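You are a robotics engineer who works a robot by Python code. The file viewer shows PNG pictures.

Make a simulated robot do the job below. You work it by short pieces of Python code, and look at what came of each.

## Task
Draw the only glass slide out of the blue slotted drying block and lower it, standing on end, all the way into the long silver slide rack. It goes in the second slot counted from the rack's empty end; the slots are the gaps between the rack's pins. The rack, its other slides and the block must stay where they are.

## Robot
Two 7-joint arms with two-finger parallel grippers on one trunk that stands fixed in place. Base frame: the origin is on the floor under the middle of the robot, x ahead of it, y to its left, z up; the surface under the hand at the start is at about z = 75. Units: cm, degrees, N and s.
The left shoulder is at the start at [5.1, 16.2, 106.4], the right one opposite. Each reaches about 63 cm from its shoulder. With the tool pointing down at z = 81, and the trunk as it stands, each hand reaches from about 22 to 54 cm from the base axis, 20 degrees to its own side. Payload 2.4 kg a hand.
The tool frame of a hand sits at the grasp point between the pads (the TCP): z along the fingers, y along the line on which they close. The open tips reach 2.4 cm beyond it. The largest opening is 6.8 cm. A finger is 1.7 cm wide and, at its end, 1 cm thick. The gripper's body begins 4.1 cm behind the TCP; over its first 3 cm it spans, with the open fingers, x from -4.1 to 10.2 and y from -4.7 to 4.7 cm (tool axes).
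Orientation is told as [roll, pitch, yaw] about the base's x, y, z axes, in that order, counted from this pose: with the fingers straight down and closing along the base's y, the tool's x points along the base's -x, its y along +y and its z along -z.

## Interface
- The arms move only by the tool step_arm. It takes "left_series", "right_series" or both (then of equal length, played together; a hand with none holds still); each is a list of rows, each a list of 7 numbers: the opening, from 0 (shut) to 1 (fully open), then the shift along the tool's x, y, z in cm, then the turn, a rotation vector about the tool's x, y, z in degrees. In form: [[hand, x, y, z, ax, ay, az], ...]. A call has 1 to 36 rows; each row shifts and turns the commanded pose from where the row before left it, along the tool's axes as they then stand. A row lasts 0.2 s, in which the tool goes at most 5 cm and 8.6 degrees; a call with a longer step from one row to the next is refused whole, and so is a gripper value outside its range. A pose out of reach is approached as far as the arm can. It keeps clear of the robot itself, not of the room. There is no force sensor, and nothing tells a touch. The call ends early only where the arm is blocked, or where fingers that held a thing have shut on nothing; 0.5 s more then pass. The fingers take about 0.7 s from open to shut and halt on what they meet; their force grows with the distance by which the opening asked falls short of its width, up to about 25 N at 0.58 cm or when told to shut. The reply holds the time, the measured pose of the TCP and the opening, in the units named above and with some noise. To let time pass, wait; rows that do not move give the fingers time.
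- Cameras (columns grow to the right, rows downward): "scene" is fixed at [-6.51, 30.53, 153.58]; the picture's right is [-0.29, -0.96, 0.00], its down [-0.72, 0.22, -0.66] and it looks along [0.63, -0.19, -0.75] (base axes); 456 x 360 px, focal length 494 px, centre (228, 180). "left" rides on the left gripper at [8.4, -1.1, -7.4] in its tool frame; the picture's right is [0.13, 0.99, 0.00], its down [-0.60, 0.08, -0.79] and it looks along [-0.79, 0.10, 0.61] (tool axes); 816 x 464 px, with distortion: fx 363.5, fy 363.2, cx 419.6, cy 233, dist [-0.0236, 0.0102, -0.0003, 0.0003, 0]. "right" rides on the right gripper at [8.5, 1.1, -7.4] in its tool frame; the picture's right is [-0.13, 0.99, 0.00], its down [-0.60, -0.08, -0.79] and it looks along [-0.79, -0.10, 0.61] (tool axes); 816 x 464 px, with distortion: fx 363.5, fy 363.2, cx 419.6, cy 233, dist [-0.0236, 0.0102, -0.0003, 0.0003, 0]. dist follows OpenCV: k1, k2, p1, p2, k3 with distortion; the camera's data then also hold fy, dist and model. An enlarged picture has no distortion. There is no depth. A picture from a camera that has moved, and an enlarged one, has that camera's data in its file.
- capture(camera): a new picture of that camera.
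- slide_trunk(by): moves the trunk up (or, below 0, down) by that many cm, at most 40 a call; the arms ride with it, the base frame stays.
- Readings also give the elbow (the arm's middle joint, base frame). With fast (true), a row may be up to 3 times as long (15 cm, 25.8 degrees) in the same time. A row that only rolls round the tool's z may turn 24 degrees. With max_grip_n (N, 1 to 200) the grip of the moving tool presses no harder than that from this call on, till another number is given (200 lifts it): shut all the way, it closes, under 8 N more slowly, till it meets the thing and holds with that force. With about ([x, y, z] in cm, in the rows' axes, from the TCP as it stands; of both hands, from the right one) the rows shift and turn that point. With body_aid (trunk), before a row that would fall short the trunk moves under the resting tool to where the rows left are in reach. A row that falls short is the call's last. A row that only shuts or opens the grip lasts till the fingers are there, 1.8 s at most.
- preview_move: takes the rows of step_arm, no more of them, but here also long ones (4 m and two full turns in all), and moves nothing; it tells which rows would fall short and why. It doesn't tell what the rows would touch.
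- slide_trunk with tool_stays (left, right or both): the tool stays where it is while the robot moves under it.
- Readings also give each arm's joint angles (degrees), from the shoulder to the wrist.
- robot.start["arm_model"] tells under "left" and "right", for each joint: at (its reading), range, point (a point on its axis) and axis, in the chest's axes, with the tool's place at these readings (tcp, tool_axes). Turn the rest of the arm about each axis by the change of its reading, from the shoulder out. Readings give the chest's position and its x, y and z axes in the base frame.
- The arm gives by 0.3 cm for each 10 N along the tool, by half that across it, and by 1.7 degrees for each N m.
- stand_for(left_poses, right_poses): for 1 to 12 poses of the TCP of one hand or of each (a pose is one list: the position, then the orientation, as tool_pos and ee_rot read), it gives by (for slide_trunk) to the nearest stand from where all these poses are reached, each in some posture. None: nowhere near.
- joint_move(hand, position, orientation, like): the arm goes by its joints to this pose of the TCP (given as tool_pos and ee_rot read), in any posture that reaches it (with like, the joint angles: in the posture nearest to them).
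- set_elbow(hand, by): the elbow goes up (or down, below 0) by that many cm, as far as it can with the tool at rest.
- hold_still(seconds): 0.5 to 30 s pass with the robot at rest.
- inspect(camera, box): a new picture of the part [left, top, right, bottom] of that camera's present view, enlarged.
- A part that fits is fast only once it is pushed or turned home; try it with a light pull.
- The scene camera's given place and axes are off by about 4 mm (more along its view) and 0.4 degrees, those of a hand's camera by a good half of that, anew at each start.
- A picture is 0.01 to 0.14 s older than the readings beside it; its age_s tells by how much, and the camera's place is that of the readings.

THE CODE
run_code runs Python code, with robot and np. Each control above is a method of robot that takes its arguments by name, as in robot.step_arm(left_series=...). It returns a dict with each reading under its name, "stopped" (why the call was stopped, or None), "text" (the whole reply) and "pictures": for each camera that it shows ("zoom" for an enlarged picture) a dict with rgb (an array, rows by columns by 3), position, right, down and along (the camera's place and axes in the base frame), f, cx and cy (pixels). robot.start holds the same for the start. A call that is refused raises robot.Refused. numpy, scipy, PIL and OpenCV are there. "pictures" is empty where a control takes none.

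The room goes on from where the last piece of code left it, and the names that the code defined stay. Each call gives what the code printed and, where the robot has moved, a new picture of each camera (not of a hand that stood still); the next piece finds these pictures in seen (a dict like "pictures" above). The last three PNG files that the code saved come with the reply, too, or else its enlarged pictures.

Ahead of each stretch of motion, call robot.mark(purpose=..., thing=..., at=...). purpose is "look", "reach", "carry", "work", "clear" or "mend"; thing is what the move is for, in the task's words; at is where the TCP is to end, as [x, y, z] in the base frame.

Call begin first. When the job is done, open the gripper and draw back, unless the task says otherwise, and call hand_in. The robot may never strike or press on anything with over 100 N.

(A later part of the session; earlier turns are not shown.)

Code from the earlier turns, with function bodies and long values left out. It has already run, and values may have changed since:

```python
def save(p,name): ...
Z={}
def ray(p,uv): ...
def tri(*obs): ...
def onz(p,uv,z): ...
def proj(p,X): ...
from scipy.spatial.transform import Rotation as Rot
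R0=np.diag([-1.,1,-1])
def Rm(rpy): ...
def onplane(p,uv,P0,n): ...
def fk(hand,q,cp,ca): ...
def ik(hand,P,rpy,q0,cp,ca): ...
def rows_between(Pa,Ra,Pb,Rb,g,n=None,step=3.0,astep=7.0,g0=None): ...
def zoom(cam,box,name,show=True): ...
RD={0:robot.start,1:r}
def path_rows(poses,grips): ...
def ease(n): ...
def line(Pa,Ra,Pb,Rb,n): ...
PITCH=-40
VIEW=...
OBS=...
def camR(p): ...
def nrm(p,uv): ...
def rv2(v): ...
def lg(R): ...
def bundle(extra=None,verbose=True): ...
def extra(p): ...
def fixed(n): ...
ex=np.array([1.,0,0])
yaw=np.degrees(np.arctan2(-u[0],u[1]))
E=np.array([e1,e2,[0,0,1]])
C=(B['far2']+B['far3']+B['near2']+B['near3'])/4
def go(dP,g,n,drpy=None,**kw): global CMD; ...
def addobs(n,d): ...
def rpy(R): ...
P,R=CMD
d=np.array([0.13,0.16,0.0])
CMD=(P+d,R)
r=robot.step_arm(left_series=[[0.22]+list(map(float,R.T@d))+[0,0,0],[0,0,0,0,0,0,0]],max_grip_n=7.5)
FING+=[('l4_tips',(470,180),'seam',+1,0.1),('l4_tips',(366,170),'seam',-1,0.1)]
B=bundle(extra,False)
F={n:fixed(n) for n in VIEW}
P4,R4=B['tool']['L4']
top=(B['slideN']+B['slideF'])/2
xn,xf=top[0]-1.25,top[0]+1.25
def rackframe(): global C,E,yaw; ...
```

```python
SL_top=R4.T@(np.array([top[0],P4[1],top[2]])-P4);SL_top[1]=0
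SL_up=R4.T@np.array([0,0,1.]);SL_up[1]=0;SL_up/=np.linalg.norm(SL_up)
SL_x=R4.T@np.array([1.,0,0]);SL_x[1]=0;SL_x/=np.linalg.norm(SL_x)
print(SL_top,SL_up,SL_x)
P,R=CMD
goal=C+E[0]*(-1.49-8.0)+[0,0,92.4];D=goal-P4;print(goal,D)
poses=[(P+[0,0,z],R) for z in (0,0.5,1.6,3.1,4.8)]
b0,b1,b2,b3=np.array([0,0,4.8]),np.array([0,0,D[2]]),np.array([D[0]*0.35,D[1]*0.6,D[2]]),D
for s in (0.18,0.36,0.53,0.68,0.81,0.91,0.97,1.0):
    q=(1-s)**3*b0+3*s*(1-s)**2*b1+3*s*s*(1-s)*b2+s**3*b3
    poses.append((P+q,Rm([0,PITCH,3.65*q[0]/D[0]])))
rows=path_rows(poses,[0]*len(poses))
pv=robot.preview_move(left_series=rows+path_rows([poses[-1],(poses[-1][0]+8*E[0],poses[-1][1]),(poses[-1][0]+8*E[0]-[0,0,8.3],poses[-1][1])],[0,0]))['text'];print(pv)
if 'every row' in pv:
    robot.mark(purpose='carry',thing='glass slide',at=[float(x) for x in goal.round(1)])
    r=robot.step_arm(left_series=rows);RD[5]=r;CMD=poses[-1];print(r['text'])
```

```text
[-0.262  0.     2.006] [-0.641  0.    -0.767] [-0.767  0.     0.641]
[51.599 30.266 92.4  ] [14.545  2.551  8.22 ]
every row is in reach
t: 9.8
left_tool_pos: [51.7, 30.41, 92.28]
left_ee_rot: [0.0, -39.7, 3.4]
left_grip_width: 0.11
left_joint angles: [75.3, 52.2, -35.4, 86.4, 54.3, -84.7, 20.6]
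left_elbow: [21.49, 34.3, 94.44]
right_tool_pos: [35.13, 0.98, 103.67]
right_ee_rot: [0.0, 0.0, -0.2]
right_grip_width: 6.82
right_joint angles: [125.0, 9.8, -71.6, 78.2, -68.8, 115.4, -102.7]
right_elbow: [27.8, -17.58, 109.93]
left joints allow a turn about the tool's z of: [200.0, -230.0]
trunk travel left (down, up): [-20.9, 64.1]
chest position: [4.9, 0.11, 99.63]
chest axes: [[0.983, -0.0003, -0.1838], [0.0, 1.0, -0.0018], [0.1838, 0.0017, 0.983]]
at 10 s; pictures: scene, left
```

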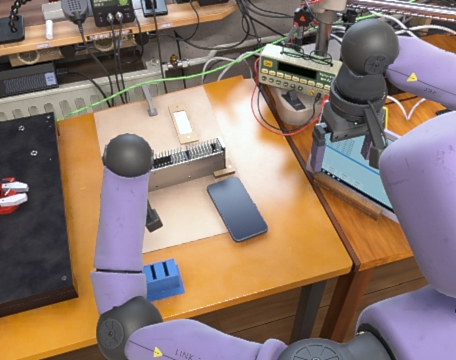

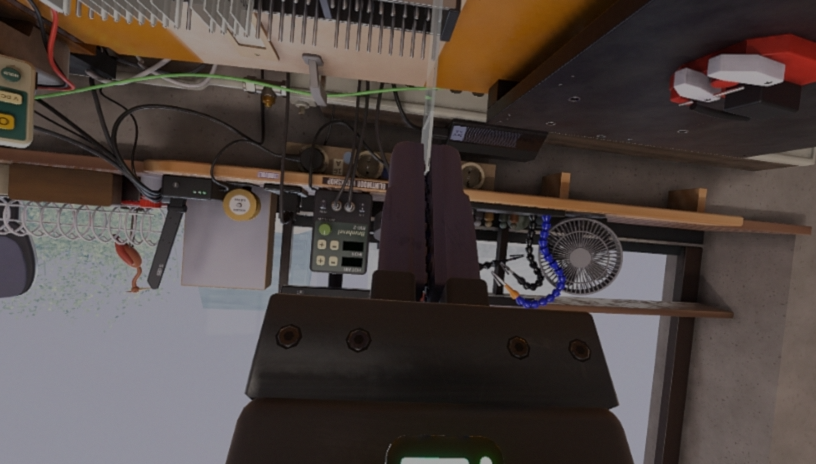

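```python
zoom('left',[350,0,480,72],'l5_pins')
zoom('left',[345,100,505,215],'l5_tips')
zoom('left',[60,0,330,70],'l5_rackR',show=False)
RD[5]=r
p=robot.capture(camera='right')['pictures']['right'];Z['right5']=p
print(proj(p,[53.1,30.4,83.5]),proj(p,[53.1,30.4,91]))
zoom('right',[660,100,816,230],'r5_all')
```

```text
[747.703 148.439] [797.322 206.698]
at 10 s; pictures: l5_pins.png, l5_tips.png, r5_all.png
```

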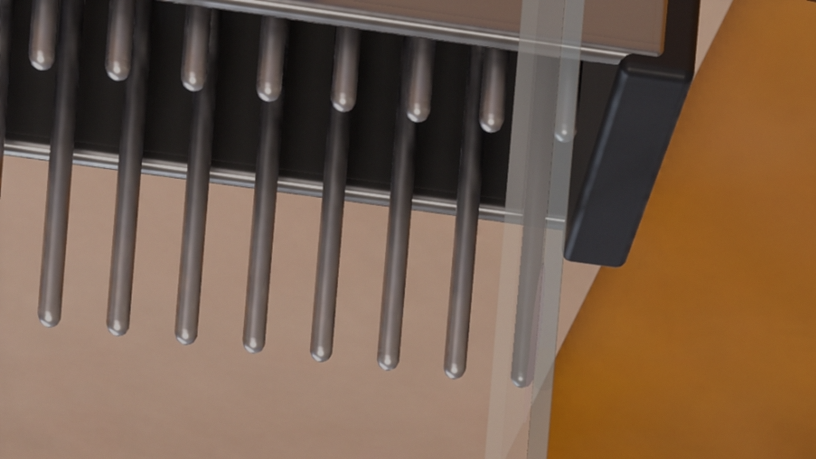

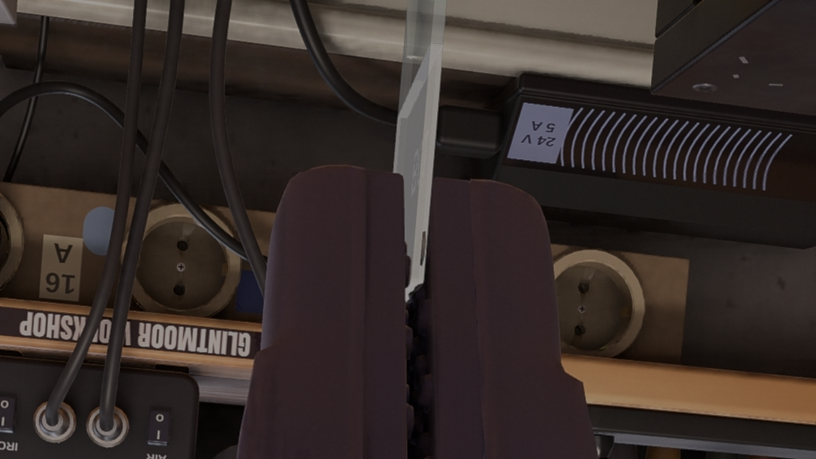

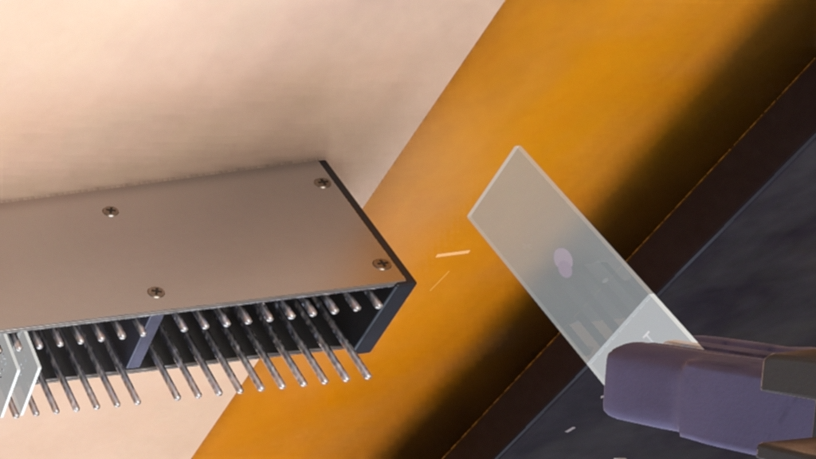

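```python
zoom('right',[730,132,816,215],'r5_slide')
zoom('right',[680,170,740,216],'r5_rack_z')
save(Z['l5_rackR'],'l5_rackR.png')
```

```text
at 10 s; pictures: r5_slide.png, r5_rack_z.png, l5_rackR.png
```

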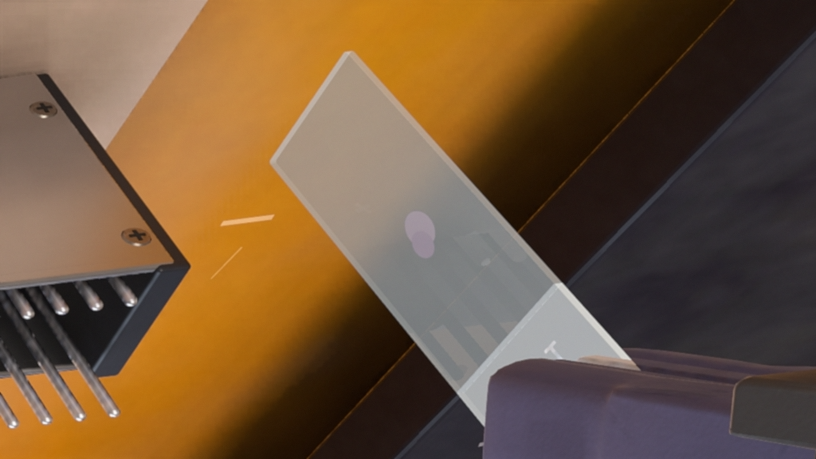

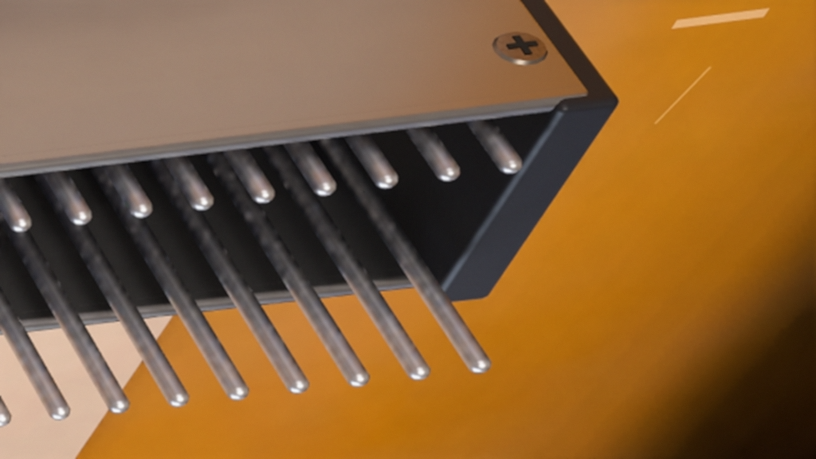

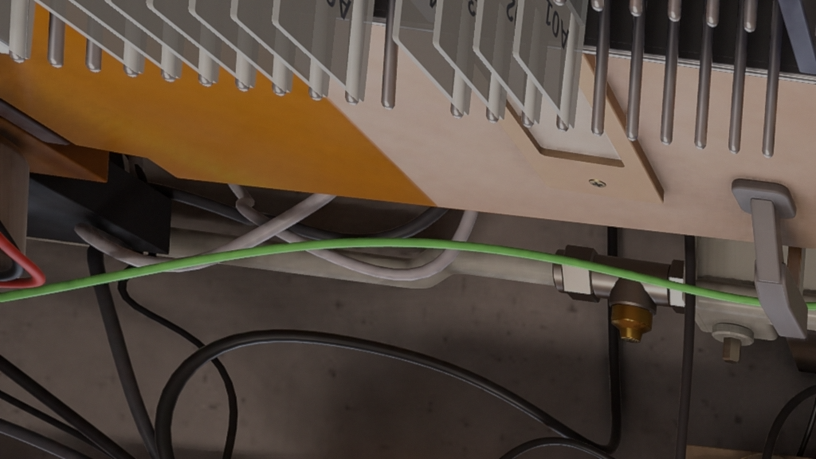

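```python
VIEW.update({'l5_pins':'L5','l5_tips':'L5','r5_slide':'R5','r5_rack_z':'R5','r5_all':'R5'})
addobs('l5_pins',{'far1':(521,377),'far2':(454.5,368.5),'far3':(387.5,360.5),'far7':(117.5,325),'near1':(564,130.5),'near2':(491,121),'near3':(418,111),'near7':(117.5,69.5)})
addobs('r5_rack_z',{'scA_top':(521,47),'far1':(479,362),'far2':(418,368.5),'far3':(357.5,375.5),'far7':(118,402),'near1':(510.5,161.5),'near2':(447.5,169.5),'near3':(385,177.5),'near7':(140.5,206.5)})
addobs('r5_all',{'scA_top':(381.5,264),'scA_bot':(322,183),'scB_top':(156,292),'scB_bot':(111,211)})
addobs('r5_slide',{'scA_top':(136.5,236.5),'scA_bot':(43,109)})
B=bundle(extra,False);F={n:fixed(n) for n in VIEW};rackframe()
P4,R4=B['tool']['L4'];top=(B['slideN']+B['slideF'])/2
SL_top=R4.T@(np.array([top[0],P4[1],top[2]])-P4);SL_top[1]=0;print(SL_top,B['mL'],top)
P5,R5=B['tool']['L5'];print(P5,rpy(R5))
rk=lambda X:E@(X-C)
print('TCP',rk(P5),'top',rk(P5+R5@SL_top),'bottom',rk(P5+R5@(SL_top-7.5*SL_up)))
for k,uv in (('botN',(350,51)),('botF',(271.5,161.5)),('labN',(560,284)),('labF',(458,393))):
    print(k,rk(onplane(F['r5_slide'],uv,P5,R5[:,1])))
for n,uv,s in [('l5_pins',(574.5,2),-1),('l5_pins',(537,457),-1),('l5_tips',(438,43),-1),('l5_tips',(418,280),-1),('l5_pins',(523,2),1),('l5_pins',(486,457),1)]:
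    X=onplane(F[n],uv,P5+R5@(SL_top+s*1.25*SL_x),R5@SL_x);print(n,uv,rk(X),R5.T@(X-P5))
for k in ('far2','far3','near2','near3','a04N','a04F','scA_top'): print(k,rk(B[k]))
for uv in [(440,31),(440,41),(440,198),(440,213)]: print('wall',[rk(onz(F['l5_pins'],uv,z)) for z in (81.15,81.25)])
```

```text
slot centre [61.058 30.851  0.   ] yaw 3.623274618570603
[-0.26   0.     2.007] [ 0.248 -0.167 -0.138  0.065 -0.133  0.03 ] [38.537 27.185 82.814]
[51.644 30.35  92.32 ] [ -0.009 -39.72    3.432]
TCP [-9.427  0.095 92.32 ] top [-7.944  0.089 90.943] bottom [-7.964  0.089 83.443]
botN [-9.17   0.093 83.604]
botF [-6.654  0.084 83.555]
labN [-9.186  0.093 89.171]
labF [-6.625  0.085 89.108]
l5_pins (574.5, 2) [-9.209  0.097 85.529] [4.171 0.004 5.362]
l5_pins (537, 457) [-9.203  0.1   87.812] [2.708 0.007 3.611]
l5_tips (438, 43) [-9.199  0.108 89.049] [1.915 0.015 2.662]
l5_tips (418, 280) [-9.194  0.108 90.955] [0.693 0.014 1.199]
l5_pins (523, 2) [-6.713  0.042 84.066] [ 3.187 -0.043  8.083]
l5_pins (486, 457) [-6.705  0.047 86.83 ] [ 1.415 -0.038  5.962]
far2 [ 1.052  0.322 82.889]
far3 [ 1.055 -0.319 82.89 ]
near2 [-1.055  0.318 81.699]
near3 [-1.051 -0.32  81.699]
a04N [-1.265 -9.651 82.802]
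a04F [ 1.142 -9.661 82.875]
scA_top [-1.711  1.314 80.544]
wall [array([-1.299, -0.193, 81.15 ]), array([-1.471, -0.201, 81.25 ])]
wall [array([-1.157, -0.179, 81.15 ]), array([-1.33 , -0.188, 81.25 ])]
wall [array([ 1.386,  0.067, 81.15 ]), array([ 1.191,  0.057, 81.25 ])]
wall [array([ 1.664,  0.094, 81.15 ]), array([ 1.467,  0.083, 81.25 ])]
at 10 s; pictures: none, as the robot has not moved
```

```python
d=E.T@np.array([7.93,-0.10,-0.05])
robot.mark(purpose='carry',thing='glass slide',at=[float(x) for x in (P5+d).round(1)])
RD[6]=go(d,0,6,drpy=[0,-0.1,0.15])
zoom('right',[680,170,740,216],'r6_rack_z')
zoom('right',[670,135,800,275],'r6_all')
```

```text
None t 12.1 [59.44, 30.87, 92.27] [0.3, -40.0, 3.7] 0.11 [91.1, 33.5, -40.2, 45.9, 47.6, -73.7, 3.7] chest [4.94, 0.1, 99.63] CMD [59.776 30.982 92.27 ]
at 12 s; pictures: scene, left, r6_rack_z.png, r6_all.png
```

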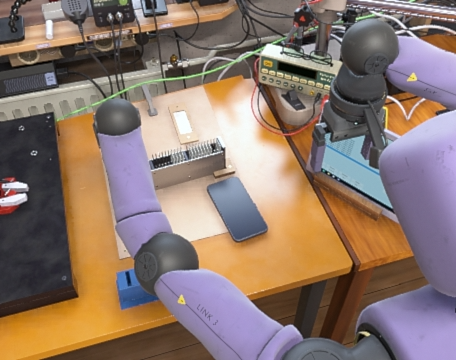

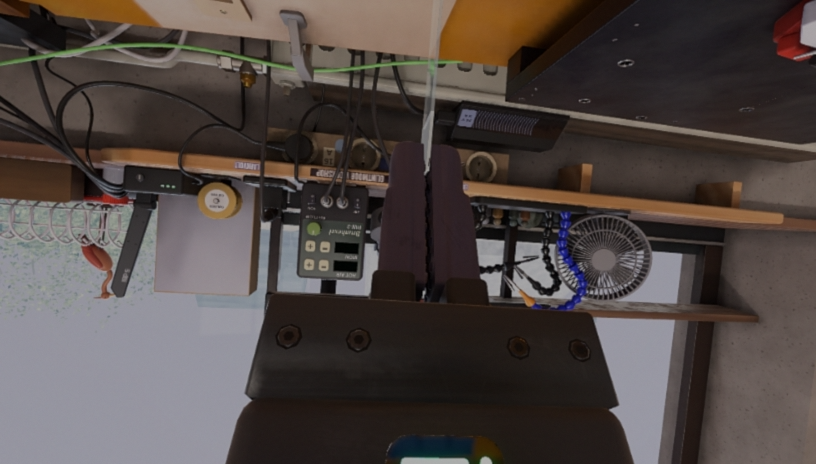

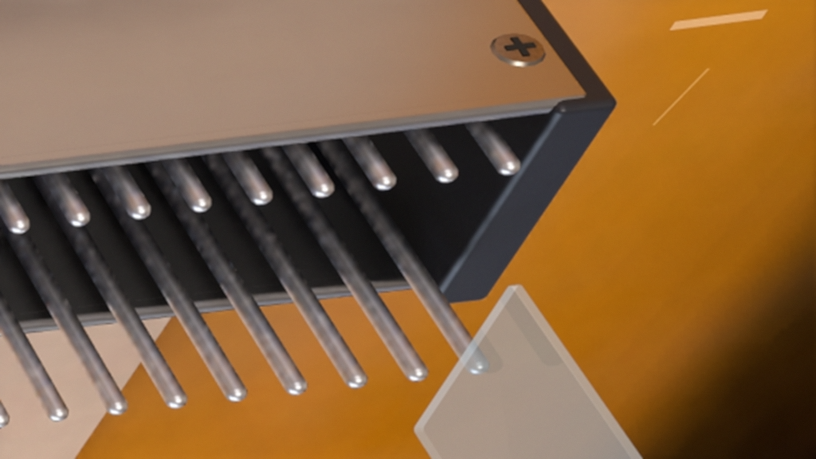

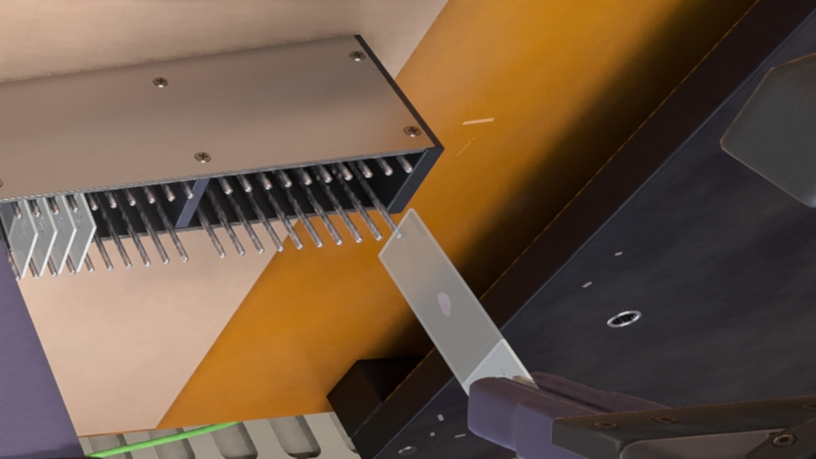

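```python
zoom('left',[190,0,330,95],'l6_a')
zoom('left',[540,30,700,125],'l6_b')
zoom('left',[345,100,505,215],'l6_tips')
```

```text
at 12 s; pictures: l6_a.png, l6_b.png, l6_tips.png
```

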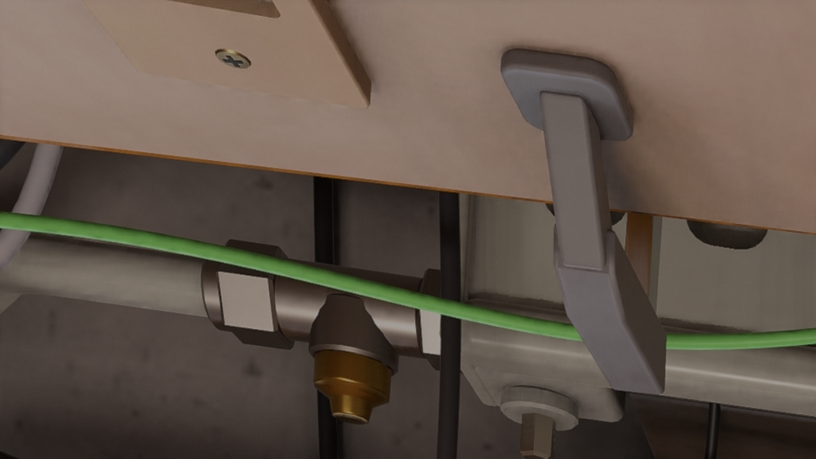

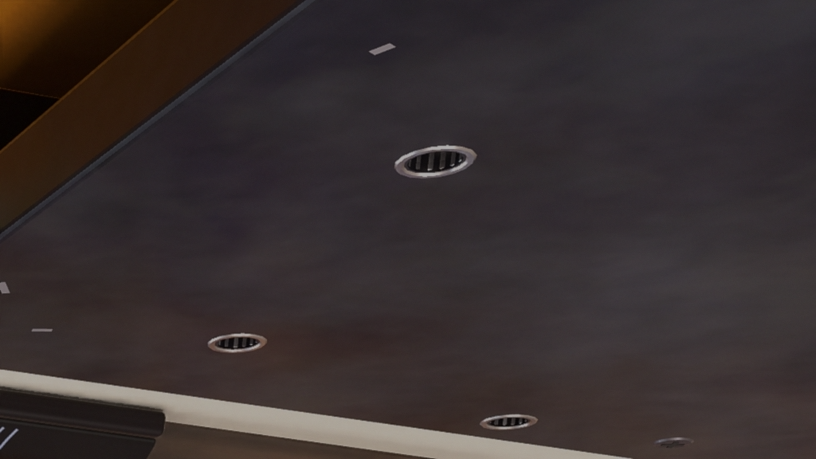

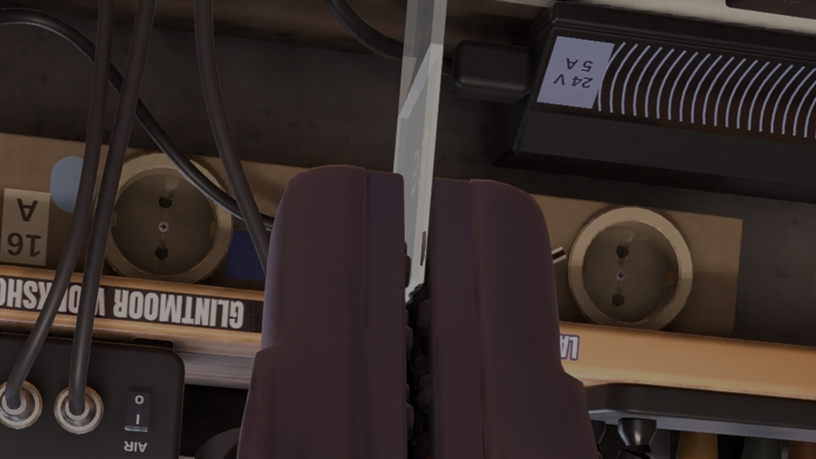

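```python
VIEW.update({'l5_rackR':'L5','l6_a':'L6','l6_b':'L6','l6_tips':'L6','r6_rack_z':'R6','r6_all':'R6'})
addobs('l6_a',{'scHold':(233,59),'holdC':(367,107)});addobs('l5_rackR',{'scHold':(597.5,182.5),'holdC':(661,202)});addobs('s_rackR',{'scHold':(119,48)})
addobs('l6_b',{'ring':(435.5,161.5),'chip':(382,49),'ring2':(237.5,343),'chip2':(42,330)})
addobs('r6_all',{'ring':(624,318.5),'chip':(587.5,285),'chip2':(460.5,436),'scA_top':(412,131),'scA_bot':(357,55.5),'scB_top':(203,157),'scB_bot':(160.5,82)})
addobs('l_fingR',{'ring':(145,367)})
addobs('l6_tips',{'sock1':(163.5,227),'sock2':(620.5,275)});addobs('l5_tips',{'sock1':(180.5,267.5),'sock2':(581.5,309),'chip2':(776,85)});addobs('l2_tips',{'sock1':(268,427)})
addobs('r6_rack_z',{'scA_top':(518.5,48.5),'far1':(476.5,364),'far2':(415.5,370.5),'far3':(355,377.5),'far7':(116,404),'near1':(508.5,163),'near2':(445.5,171),'near3':(383,179),'near7':(138.5,208)})
B=bundle(extra,False);F={n:fixed(n) for n in VIEW};rackframe()
P4,R4=B['tool']['L4'];top=(B['slideN']+B['slideF'])/2
SL_top=R4.T@(np.array([top[0],P4[1],top[2]])-P4);SL_top[1]=0;print(SL_top,B['mL'],top)
P6,R6=B['tool']['L6'];print(P6,rpy(R6),Z['l6_a']['position'])
print('TCP',rk(P6),'top',rk(P6+R6@SL_top),'bottom',rk(P6+R6@(SL_top-7.5*SL_up)))
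for k,n,uv in (('botN','r6_rack_z',(515.5,285)),('botF','r6_rack_z',(417,430)),('labN','r6_all',(503,337))):
    print(k,rk(onplane(F[n],uv,P6,R6[:,1])))
P5,R5=B['tool']['L5'];print('view5 bottom',rk(P5+R5@(SL_top-7.5*SL_up)))
for k,uv in (('botN',(350,51)),('botF',(271.5,161.5)),('labN',(560,284))):
    print(k,rk(onplane(F['r5_slide'],uv,P5,R5[:,1])))
for k in ('far2','near2','a04N','a04F'): print(k,rk(B[k]))
```

```text
Traceback (most recent call last):
  File "code30", line 9, in <module>
    B=bundle(extra,False);F={n:fixed(n) for n in VIEW};rackframe()
  File "code18", line 85, in bundle
    s=least_squares(f,np.array(x0,float),loss='soft_l1',f_scale=2.0);x=s.x;f(x,True)
  File "code18", line 81, in f
    P,R=C[VIEW[n]];X=R.T@(x[idx[k]]-P);e=(X[:2]/X[2]-nrm(Z[n],uv))*Z[n]['f'];res+=list(e/1.2)
          ~~~~^^^
KeyError: 'l_fingR'
at 12 s; pictures: none, as the robot has not moved
```

```python
VIEW['l_fingR']='L0'
B=bundle(extra,False);F={n:fixed(n) for n in VIEW};rackframe()
P4,R4=B['tool']['L4'];top=(B['slideN']+B['slideF'])/2
SL_top=R4.T@(np.array([top[0],P4[1],top[2]])-P4);SL_top[1]=0;print(SL_top,B['mL'],top)
P6,R6=B['tool']['L6'];print(P6,rpy(R6),Z['l6_a']['position'])
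print('TCP',rk(P6),'top',rk(P6+R6@SL_top),'bottom',rk(P6+R6@(SL_top-7.5*SL_up)))
for k,n,uv in (('botN','r6_rack_z',(515.5,285)),('botF','r6_rack_z',(417,430)),('labN','r6_all',(503,337))):
    print(k,rk(onplane(F[n],uv,P6,R6[:,1])))
P5,R5=B['tool']['L5'];print('view5 bottom',rk(P5+R5@(SL_top-7.5*SL_up)))
for k,uv in (('botN',(350,51)),('botF',(271.5,161.5)),('labN',(560,284))):
    print(k,rk(onplane(F['r5_slide'],uv,P5,R5[:,1])))
for k in ('far2','near2','a04N','a04F'): print(k,rk(B[k]))
```

```text
res scHold l6_a [-2.013 -3.313]
res scHold l5_rackR [2.987 4.885]
res scHold s_rackR [ -91.255 -132.364]
res sock1 l6_tips [4.632 1.176]
slot centre [61.214 30.885  0.   ] yaw 3.7156042737094293
[-0.26   0.     2.035] [ 0.276 -0.161 -0.136  0.076 -0.115  0.053] [38.578 27.203 82.767]
[59.193 30.593 92.313] [  0.755 -40.101   3.242] [48.46 28.87 92.61]
TCP [-2.035 -0.16  92.313] top [-0.526 -0.146 90.924] bottom [-0.496 -0.07  83.424]
botN [-1.476 -0.074 83.73 ]
botF [ 1.019 -0.073 83.723]
labN [-1.651 -0.13  89.266]
view5 bottom [-8.003  0.109 83.423]
botN [-9.189  0.116 83.555]
botF [-6.665  0.102 83.503]
labN [-9.19   0.125 89.146]
far2 [ 1.057  0.322 82.83 ]
near2 [-1.061  0.32  81.638]
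a04N [-1.277 -9.691 82.761]
a04F [ 1.144 -9.701 82.826]
at 12 s; pictures: none, as the robot has not moved
```

```python
del OBS['scHold']['s_rackR']
B=bundle(extra,False);F={n:fixed(n) for n in VIEW};rackframe();print(B['scHold'],B['holdC'],B['ring'],B['chip'],B['chip2'],B['sock1'])
P4,R4=B['tool']['L4'];top=(B['slideN']+B['slideF'])/2
SL_top=R4.T@(np.array([top[0],P4[1],top[2]])-P4);SL_top[1]=0;print(SL_top,B['mL'],top)
P6,R6=B['tool']['L6'];print(P6,rpy(R6),Z['l6_a']['position'])
print('TCP',rk(P6),'top',rk(P6+R6@SL_top),'bottom',rk(P6+R6@(SL_top-7.5*SL_up)))
for k,n,uv in (('botN','r6_rack_z',(515.5,285)),('botF','r6_rack_z',(417,430)),('labN','r6_all',(503,337))):
    print(k,rk(onplane(F[n],uv,P6,R6[:,1])))
P5,R5=B['tool']['L5'];print('view5 bottom',rk(P5+R5@(SL_top-7.5*SL_up)))
for k,uv in (('botN',(350,51)),('botF',(271.5,161.5)),('labN',(560,284))):
    print(k,rk(onplane(F['r5_slide'],uv,P5,R5[:,1])))
for k in ('far2','near2','a04N','a04F'): print(k,rk(B[k]))
```

```text
slot centre [61.058 30.851  0.   ] yaw 3.619275517433646
[83.576 15.554 75.699] [85.092 17.471 75.481] [73.419 47.975 79.472] [70.579 44.804 79.534] [82.808 46.262 79.473] [103.006  28.796  84.233]
[-0.26   0.     2.004] [ 0.247 -0.164 -0.139  0.061 -0.102  0.033] [38.532 27.185 82.808]
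[59.496 30.798 92.342] [  0.26  -40.129   3.698] [48.46 28.87 92.61]
TCP [-1.562  0.045 92.342] top [-0.072  0.057 90.977] bottom [-0.039  0.083 83.477]
botN [-1.274  0.077 83.61 ]
botF [ 1.24   0.088 83.598]
labN [-1.403  0.057 89.119]
view5 bottom [-7.972  0.09  83.435]
botN [-9.17   0.094 83.593]
botF [-6.653  0.085 83.542]
labN [-9.184  0.094 89.16 ]
far2 [ 1.053  0.322 82.873]
near2 [-1.058  0.318 81.685]
a04N [-1.267 -9.651 82.79 ]
a04F [ 1.141 -9.661 82.861]
at 12 s; pictures: none, as the robot has not moved
```

```python
robot.mark(purpose='carry',thing='glass slide',at=[59.5,30.7,84.2])
RD[7]=go(E.T@np.array([0.04,-0.08,-2.0]),0,5)
zoom('right',[680,170,740,216],'r7_rack_z')
zoom('right',[670,135,800,275],'r7_all',show=False)
zoom('right',[700,185,780,250],'r7_slide')
zoom('left',[190,0,330,115],'l7_a')
zoom('left',[540,50,700,145],'l7_b',show=False)
zoom('left',[345,100,505,215],'l7_tips',show=False)
zoom('left',[350,0,480,72],'l7_pins',show=False)
```

```text
None t 13.6 [59.54, 30.79, 90.34] [0.3, -40.2, 3.7] 0.11 [87.7, 34.0, -39.9, 47.8, 47.4, -71.6, 4.7] chest [4.94, 0.09, 99.63] CMD [59.82  30.905 90.27 ]
at 14 s; pictures: scene, left, r7_rack_z.png, r7_slide.png, l7_a.png
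```

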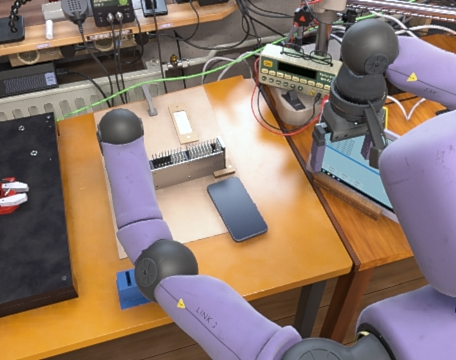

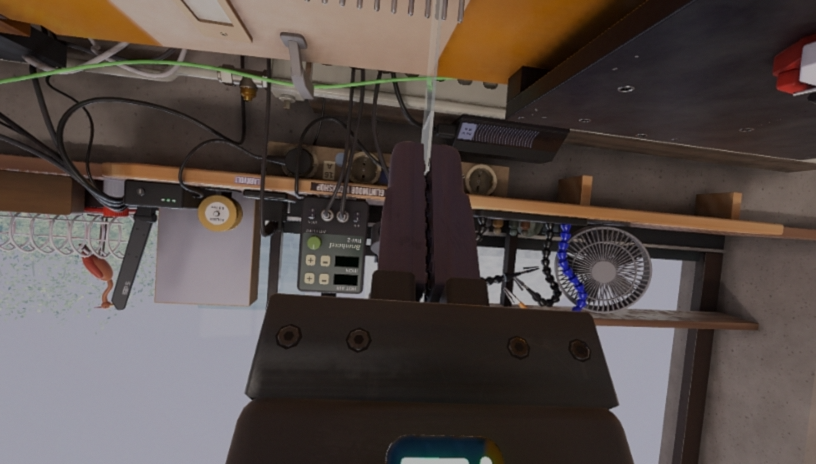

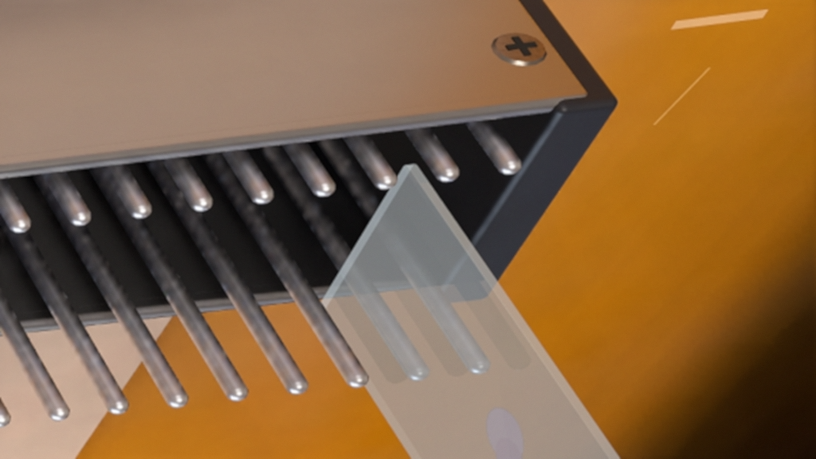

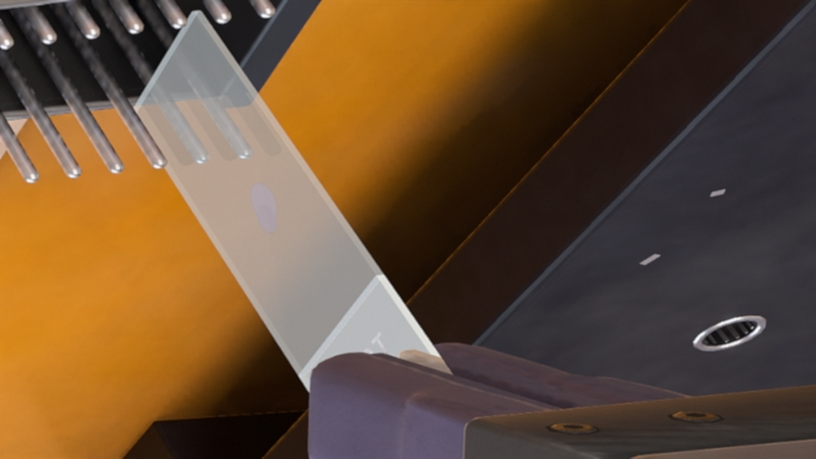

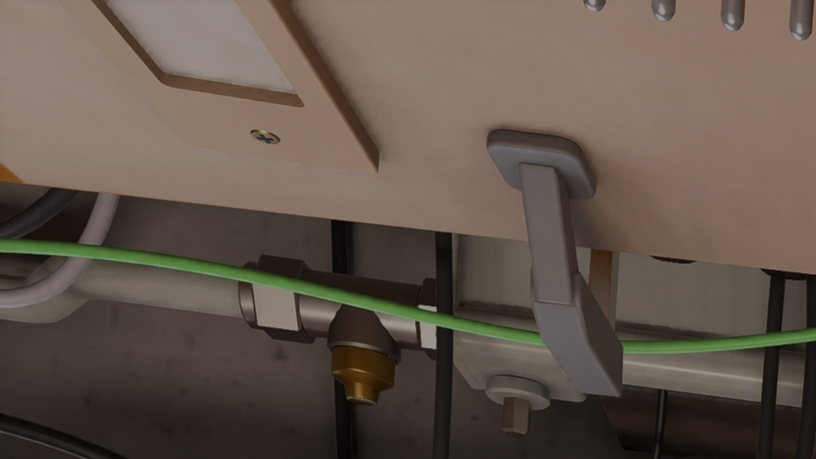

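```python
for n in ('l7_b','l7_tips','l7_pins'): save(Z[n],n+'.png')
```

```text
at 14 s; pictures: l7_b.png, l7_tips.png, l7_pins.png
```

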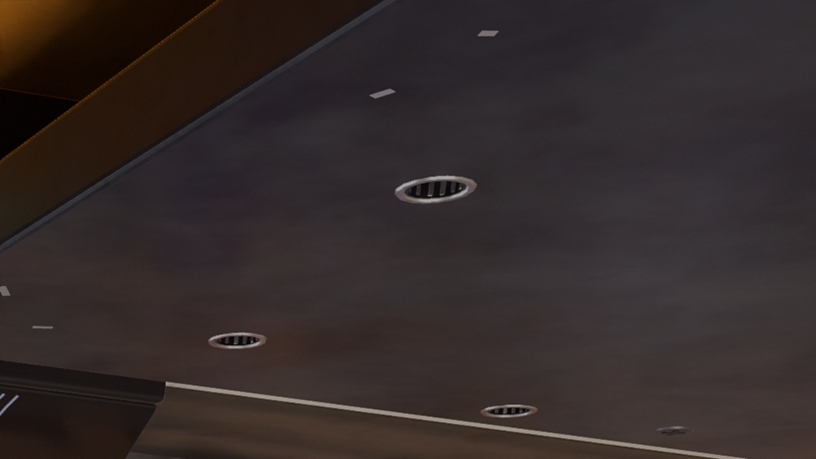

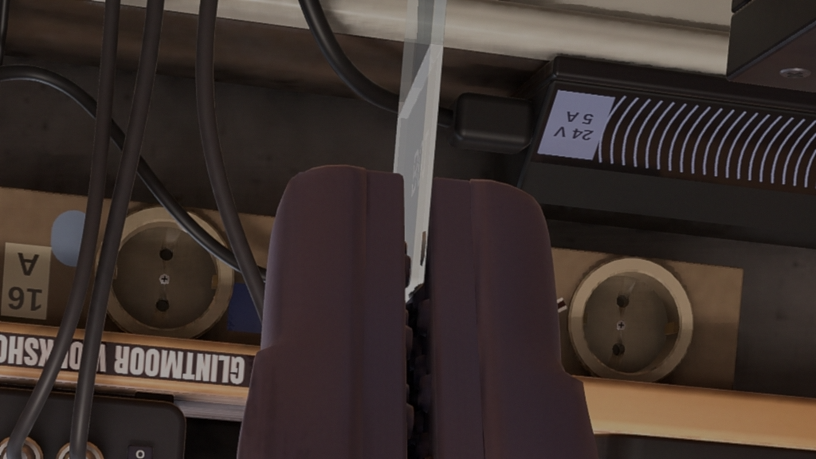

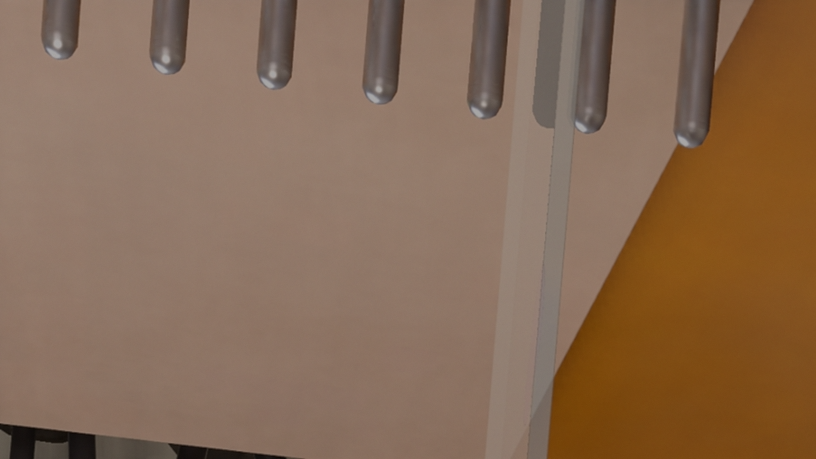

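```python
VIEW.update({'l7_a':'L7','l7_b':'L7','l7_tips':'L7','l7_pins':'L7','r7_rack_z':'R7','r7_slide':'R7'})
addobs('l7_a',{'scHold':(265,136.5),'holdC':(377,173),'far10':(732.5,19)})
addobs('l7_b',{'ring':(435.5,189),'chip':(382.5,93.5),'ring2':(237.5,340.5),'chip2':(42.5,327)})
addobs('l7_tips',{'sock1':(164.5,279.5),'sock2':(621,325.5)})
addobs('l7_pins',{'far1':(692,130),'far2':(589,116),'far3':(485,101),'far7':(59.5,41.5)})
addobs('r7_rack_z',{'scA_top':(520,48),'far1':(478,363),'far2':(417,369.5),'far3':(356.5,376.5),'far7':(117.5,403),'near1':(510,162.5),'near2':(447,170.5),'near3':(384.5,178.5),'near7':(140,207.5)})
addobs('r7_slide',{'ring':(730,333),'chip':(650,259.5),'far3':(158.5,161),'near1':(267,10),'near2':(222.5,16)})
B=bundle(extra,False);F={n:fixed(n) for n in VIEW};rackframe()
P4,R4=B['tool']['L4'];top=(B['slideN']+B['slideF'])/2
SL_top=R4.T@(np.array([top[0],P4[1],top[2]])-P4);SL_top[1]=0;print(SL_top,B['mL'],top)
P7,R7=B['tool']['L7'];print(P7,rpy(R7),Z['l7_a']['position'])
print('TCP',rk(P7),'top',rk(P7+R7@SL_top),'bottom',rk(P7+R7@(SL_top-7.5*SL_up)))
for k,n,uv in (('botN','r7_rack_z',(408,165)),('botF','r7_rack_z',(323,302)),('edgeN','r7_rack_z',(612,457)),('edgeF','r7_rack_z',(417,457)),('labN','r7_slide',(381,275)),('labF','r7_slide',(302,374))):
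    print(k,rk(onplane(F[n],uv,P7,R7[:,1])))
for k in ('far2','near2','a04N','a04F'): print(k,rk(B[k]))
# wall edges: lines along the rack, from two views
def wall(obs):
    A=[];b=[]
    for n,uv in obs:
        o,d=ray(F[n],uv);o=rk(o);d=E@d;nn=np.array([d[2],-d[0]]);nn/=np.linalg.norm(nn);A.append(nn);b.append(nn@o[[0,2]])
    return np.linalg.lstsq(np.array(A),np.array(b),rcond=None)[0]
print('near inner',wall([('l_rack_z',(200,109)),('r1_rack_z',(420,122)),('l5_pins',(440,41)),('l3_tips',(410,348))]))
print('near outer',wall([('l_rack_z',(200,91)),('r1_rack_z',(420,108)),('l5_pins',(440,26)),('l3_tips',(410,343))]))
print('far outer',wall([('l_rack_z',(200,291)),('r1_rack_z',(415,286)),('l5_pins',(440,213)),('l2_tips',(360,215))]))
print('far inner',wall([('l_rack_z',(200,274)),('r1_rack_z',(415,275)),('l5_pins',(440,198)),('l2_tips',(360,209))]))
print('rack bottom edge',wall([('l_rack',(450,60)),('l2_rack',(450,48)),('l3_tips',(450,92))]))
```

```text
res far10 s_rackL [-2.448 -3.026]
res far10 l_rack [3.724 3.061]
res far10 r_rack [0.78  3.268]
res far10 l2_tips [ 3.405 -0.68 ]
res far10 l7_a [-127.023   -8.849]
slot centre [61.099 30.859  0.   ] yaw 3.6617683866300887
[-0.259  0.     1.995] [ 0.241 -0.157 -0.166  0.088 -0.03   0.056] [38.532 27.194 82.798]
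[59.503 30.63  90.376] [  0.296 -40.17    3.651] [48.38 28.76 90.53]
TCP [-1.607 -0.127 90.376] top [-0.123 -0.117 89.019] bottom [-0.084 -0.087 81.519]
botN [-1.158 -0.091 81.562]
botF [ 1.191 -0.083 81.557]
edgeN [-1.237 -0.108 86.013]
edgeF [ 1.251 -0.092 83.938]
labN [-1.284 -0.113 87.168]
labF [ 1.222 -0.105 87.157]
far2 [ 1.054  0.322 82.827]
near2 [-1.057  0.32  81.635]
a04N [-1.268 -9.671 82.752]
a04F [ 1.144 -9.678 82.823]
near inner [-1.561 81.349]
near outer [-1.672 81.25 ]
far outer [ 1.801 81.045]
far inner [ 1.712 80.933]
rack bottom edge [-1.705 75.321]
at 14 s; pictures: none, as the robot has not moved
```

```python
OBS['far10']['l7_a']=(594,0.5);OBS['far7']['l7_a']=(800.5,28.5)
B=bundle(extra,False);F={n:fixed(n) for n in VIEW};rackframe()
P4,R4=B['tool']['L4'];top=(B['slideN']+B['slideF'])/2
SL_top=R4.T@(np.array([top[0],P4[1],top[2]])-P4);SL_top[1]=0;print(SL_top,B['mL'],top)
P7,R7=B['tool']['L7'];print(P7,rpy(R7),Z['l7_a']['position'])
print('TCP',rk(P7),'top',rk(P7+R7@SL_top),'bottom',rk(P7+R7@(SL_top-7.5*SL_up)))
for k,n,uv in (('botN','r7_rack_z',(408,165)),('botF','r7_rack_z',(323,302)),('edgeN','r7_rack_z',(612,457)),('edgeF','r7_rack_z',(417,457)),('labN','r7_slide',(381,275)),('labF','r7_slide',(302,374))):
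    print(k,rk(onplane(F[n],uv,P7,R7[:,1])))
for k in ('far2','near2','a04N','a04F'): print(k,rk(B[k]))
print('rack bottom edge',wall([('l_rack',(450,60)),('l2_rack',(450,48)),('l3_tips',(450,92))]))
# heights of seated slides' top near corners, from the level view
for uv in [(167,349),(248,356),(304,361),(389,370),(496,377),(550,384)]:
    print('seated top',rk(onplane(F['l4_rackR'],uv,C-1.25*E[0],E[0])))
```

```text
slot centre [61.05  30.861  0.   ] yaw 3.635821407613274
[-0.256  0.     1.996] [ 0.242 -0.164 -0.149  0.068 -0.068  0.031] [38.523 27.191 82.808]
[59.527 30.649 90.36 ] [  0.263 -40.187   3.686] [48.38 28.76 90.53]
TCP [-1.533 -0.115 90.36 ] top [-0.049 -0.104 89.001] bottom [-0.008 -0.078 81.501]
botN [-1.147 -0.083 81.586]
botF [ 1.204 -0.074 81.578]
edgeN [-1.226 -0.098 86.031]
edgeF [ 1.264 -0.082 83.955]
labN [-1.272 -0.103 87.183]
labF [ 1.235 -0.093 87.171]
far2 [ 1.054  0.322 82.856]
near2 [-1.058  0.318 81.668]
a04N [-1.266 -9.652 82.774]
a04F [ 1.142 -9.661 82.845]
rack bottom edge [-1.7  75.36]
seated top [ -1.25  -19.349  82.881]
seated top [ -1.25  -17.476  82.891]
seated top [ -1.25  -16.176  82.901]
seated top [ -1.25  -14.193  82.95 ]
seated top [ -1.25 -11.69  82.91]
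seated top [ -1.25  -10.416  82.972]
at 14 s; pictures: none, as the robot has not moved
```

```python
robot.mark(purpose='carry',thing='glass slide',at=[59.5,30.8,84.25])
RD[8]=go(E.T@np.array([0.01,0.08,-5.75]),0,11)
zoom('right',[680,170,740,216],'r8_rack_z')
zoom('left',[330,85,520,200],'l8_pins')
zoom('left',[0,40,330,200],'l8_slides')
zoom('left',[240,0,520,130],'l8_wall',show=False)
zoom('left',[345,100,505,215],'l8_tips',show=False)
zoom('right',[590,160,740,240],'r8_all',show=False)
```

```text
None t 16.9 [59.56, 30.82, 84.71] [0.3, -40.2, 3.7] 0.11 [79.4, 34.4, -39.2, 48.7, 46.8, -64.4, 5.2] chest [4.94, 0.1, 99.63] CMD [59.825 30.985 84.52 ]
at 17 s; pictures: scene, left, r8_rack_z.png, l8_pins.png, l8_slides.png
```

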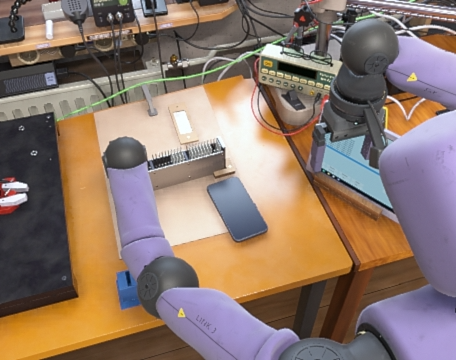

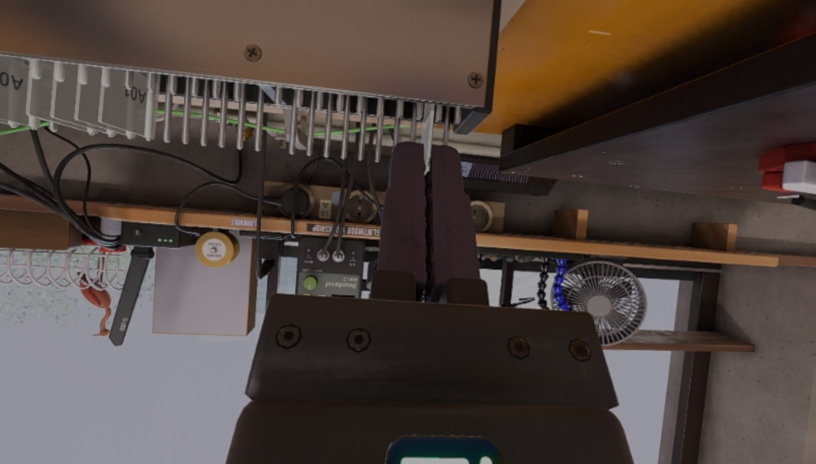

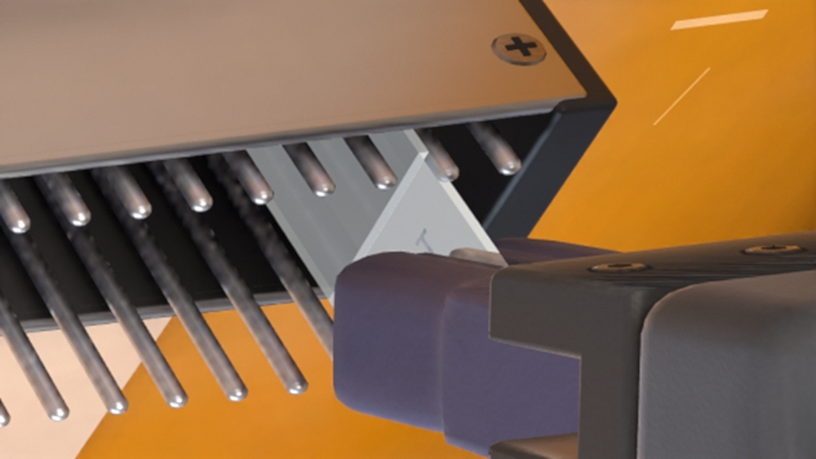

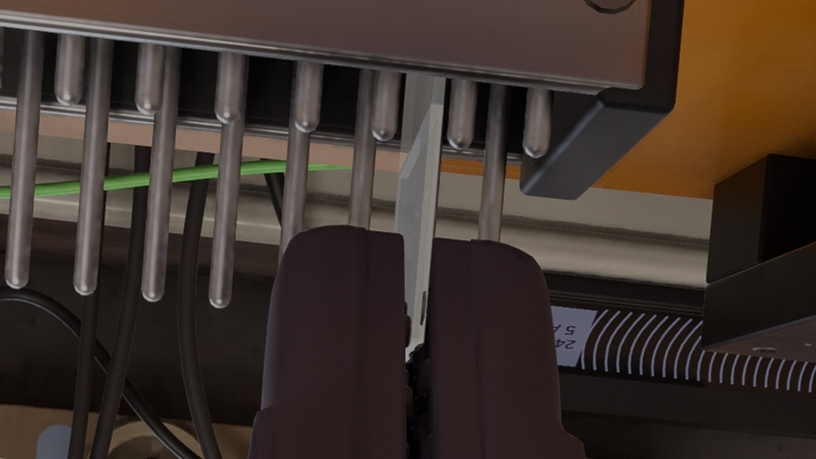

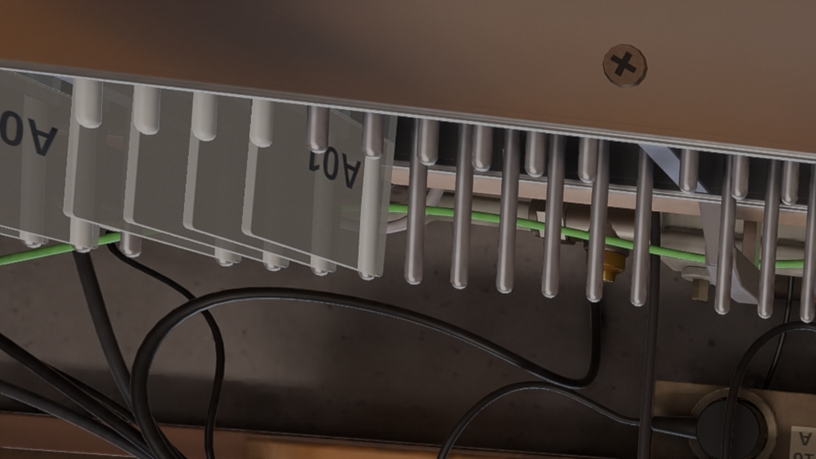

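```python
for n in ('l8_wall','l8_tips','r8_all'): save(Z[n],n+'.png')
```

```text
at 17 s; pictures: l8_wall.png, l8_tips.png, r8_all.png
```

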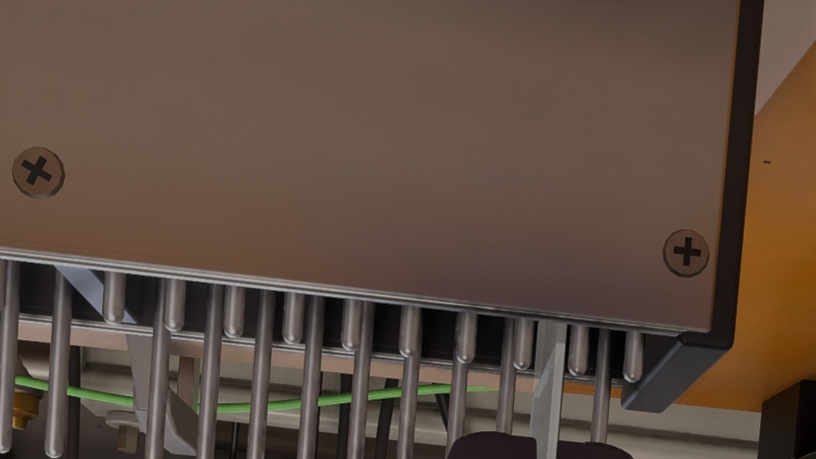

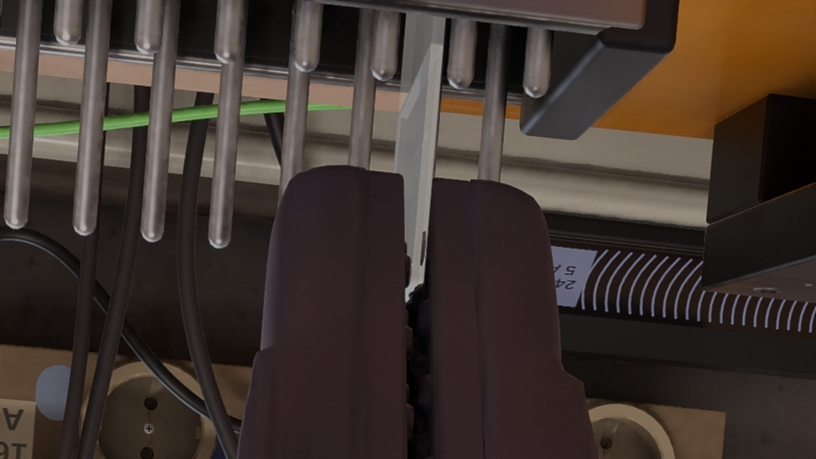

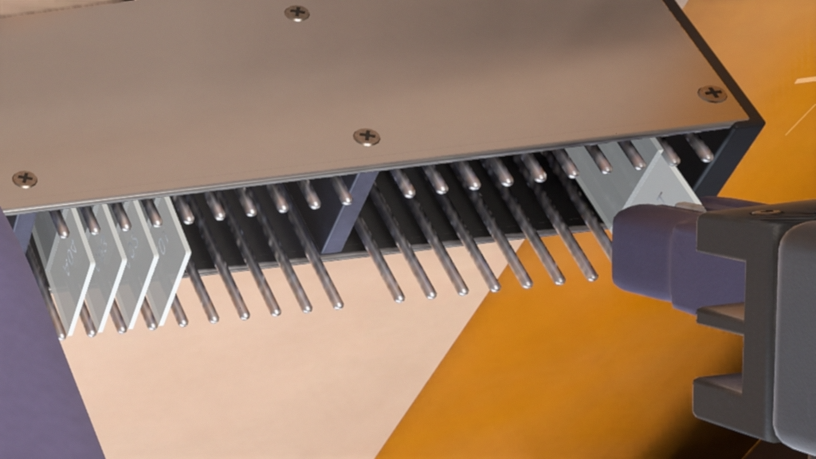

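```python
VIEW.update({'l8_pins':'L8','l8_slides':'L8','l8_wall':'L8','l8_tips':'L8'})
addobs('l8_tips',{'near1':(535.5,85),'near2':(459,77),'near3':(383,69),'near7':(67,33),'far7':(152,230.5),'sock1':(149,428)})
addobs('l8_wall',{'scA_top':(686.5,251.5),'scB_top':(37,170.5),'speck':(767,162)})
addobs('l8_slides',{'scB_top':(624,64),'far10':(722,307),'a04N':(248,232)})
B=bundle(extra,False);F={n:fixed(n) for n in VIEW};rackframe()
P4,R4=B['tool']['L4'];top=(B['slideN']+B['slideF'])/2
SL_top=R4.T@(np.array([top[0],P4[1],top[2]])-P4);SL_top[1]=0
P8,R8=B['tool']['L8'];print(P8,rpy(R8))
print('TCP',rk(P8),'top',rk(P8+R8@SL_top),'bottom',rk(P8+R8@(SL_top-7.5*SL_up)))
print('finger corners',rk(P8+R8@[0.85,0,2.4]),rk(P8+R8@[-0.85,0,2.4]))
for k in ('far2','near2','a04N','a04F'): print(k,rk(B[k]))
for uv in [(248,232),(189,227),(129,221),(69,215)]:
    print('seated top',rk(onplane(F['l8_slides'],uv,C-1.25*E[0],E[0])))
print('seated far',rk(onplane(F['l8_slides'],(381,277),C+1.25*E[0],E[0])))
print('held top near',rk(onplane(F['l8_tips'],(418,283),C-1.28*E[0],E[0])))
```

```text
res far7 l8_tips [-67.926  -5.987]
slot centre [61.048 30.865  0.   ] yaw 3.6676326982199785
[59.507 30.827 84.731] [  0.235 -40.191   3.703]
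TCP [-1.541  0.061 84.731] top [-0.06  0.07 83.37] bottom [-0.018  0.094 75.87 ]
finger corners [-0.641  0.072 82.349] [ 0.657  0.073 83.446]
far2 [ 1.056  0.323 82.834]
near2 [-1.061  0.317 81.649]
a04N [-1.389 -9.712 82.854]
a04F [ 1.121 -9.673 82.84 ]
seated top [-1.25  -9.815 82.827]
seated top [ -1.25  -10.469  82.839]
seated top [ -1.25  -11.126  82.839]
seated top [ -1.25  -11.775  82.839]
seated far [ 1.25  -9.79  82.848]
held top near [-1.28   0.085 83.391]
at 17 s; pictures: none, as the robot has not moved
```

```python
OBS['far7']['l8_tips']=(84.5,224);del OBS['a04N']['l8_slides']
B=bundle(extra,False);F={n:fixed(n) for n in VIEW};rackframe()
P4,R4=B['tool']['L4'];top=(B['slideN']+B['slideF'])/2
SL_top=R4.T@(np.array([top[0],P4[1],top[2]])-P4);SL_top[1]=0
P8,R8=B['tool']['L8'];print(P8,rpy(R8),'prev',B['tool']['L7'][0])
print('TCP',rk(P8),'top',rk(P8+R8@SL_top),'bottom',rk(P8+R8@(SL_top-7.5*SL_up)))
print('finger corners',rk(P8+R8@[0.85,0,2.4]),rk(P8+R8@[-0.85,0,2.4]))
for k in ('far2','near2'): print(k,rk(B[k]))
for uv in [(248,232),(189,227),(129,221),(69,215)]:
    print('seated top',rk(onplane(F['l8_slides'],uv,C-1.25*E[0],E[0])))
print('seated far',rk(onplane(F['l8_slides'],(381,277),C+1.25*E[0],E[0])))
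print('held top near',rk(onplane(F['l8_tips'],(418,283),C-1.28*E[0],E[0])))
```

```text
slot centre [61.051 30.865  0.   ] yaw 3.6621581173933135
[59.503 30.83  84.736] [  0.207 -40.204   3.726] prev [59.531 30.655 90.342]
TCP [-1.547  0.065 84.736] top [-0.063  0.074 83.375] bottom [-0.02   0.094 75.875]
finger corners [-0.647  0.074 82.354] [ 0.652  0.076 83.452]
far2 [ 1.056  0.323 82.835]
near2 [-1.061  0.317 81.651]
seated top [-1.25  -9.816 82.835]
seated top [ -1.25  -10.47   82.847]
seated top [ -1.25  -11.128  82.847]
seated top [ -1.25  -11.776  82.848]
seated far [ 1.25  -9.79  82.857]
held top near [-1.28   0.088 83.395]
at 17 s; pictures: none, as the robot has not moved
```

```python
robot.mark(purpose='carry',thing='glass slide',at=[59.5,30.8,84.2])
RD[9]=go(E.T@np.array([0.0,-0.04,-0.55]),0,2)
zoom('left',[345,100,505,215],'l9_tips')
zoom('right',[680,170,740,216],'r9_rack_z')
```

```text
None t 17.8 [59.46, 30.73, 84.06] [0.3, -40.2, 3.7] 0.1 [78.8, 33.9, -39.2, 48.0, 46.6, -63.3, 5.2] chest [4.9, 0.08, 99.63] CMD [59.828 30.946 83.97 ]
at 18 s; pictures: scene, left, l9_tips.png, r9_rack_z.png
```

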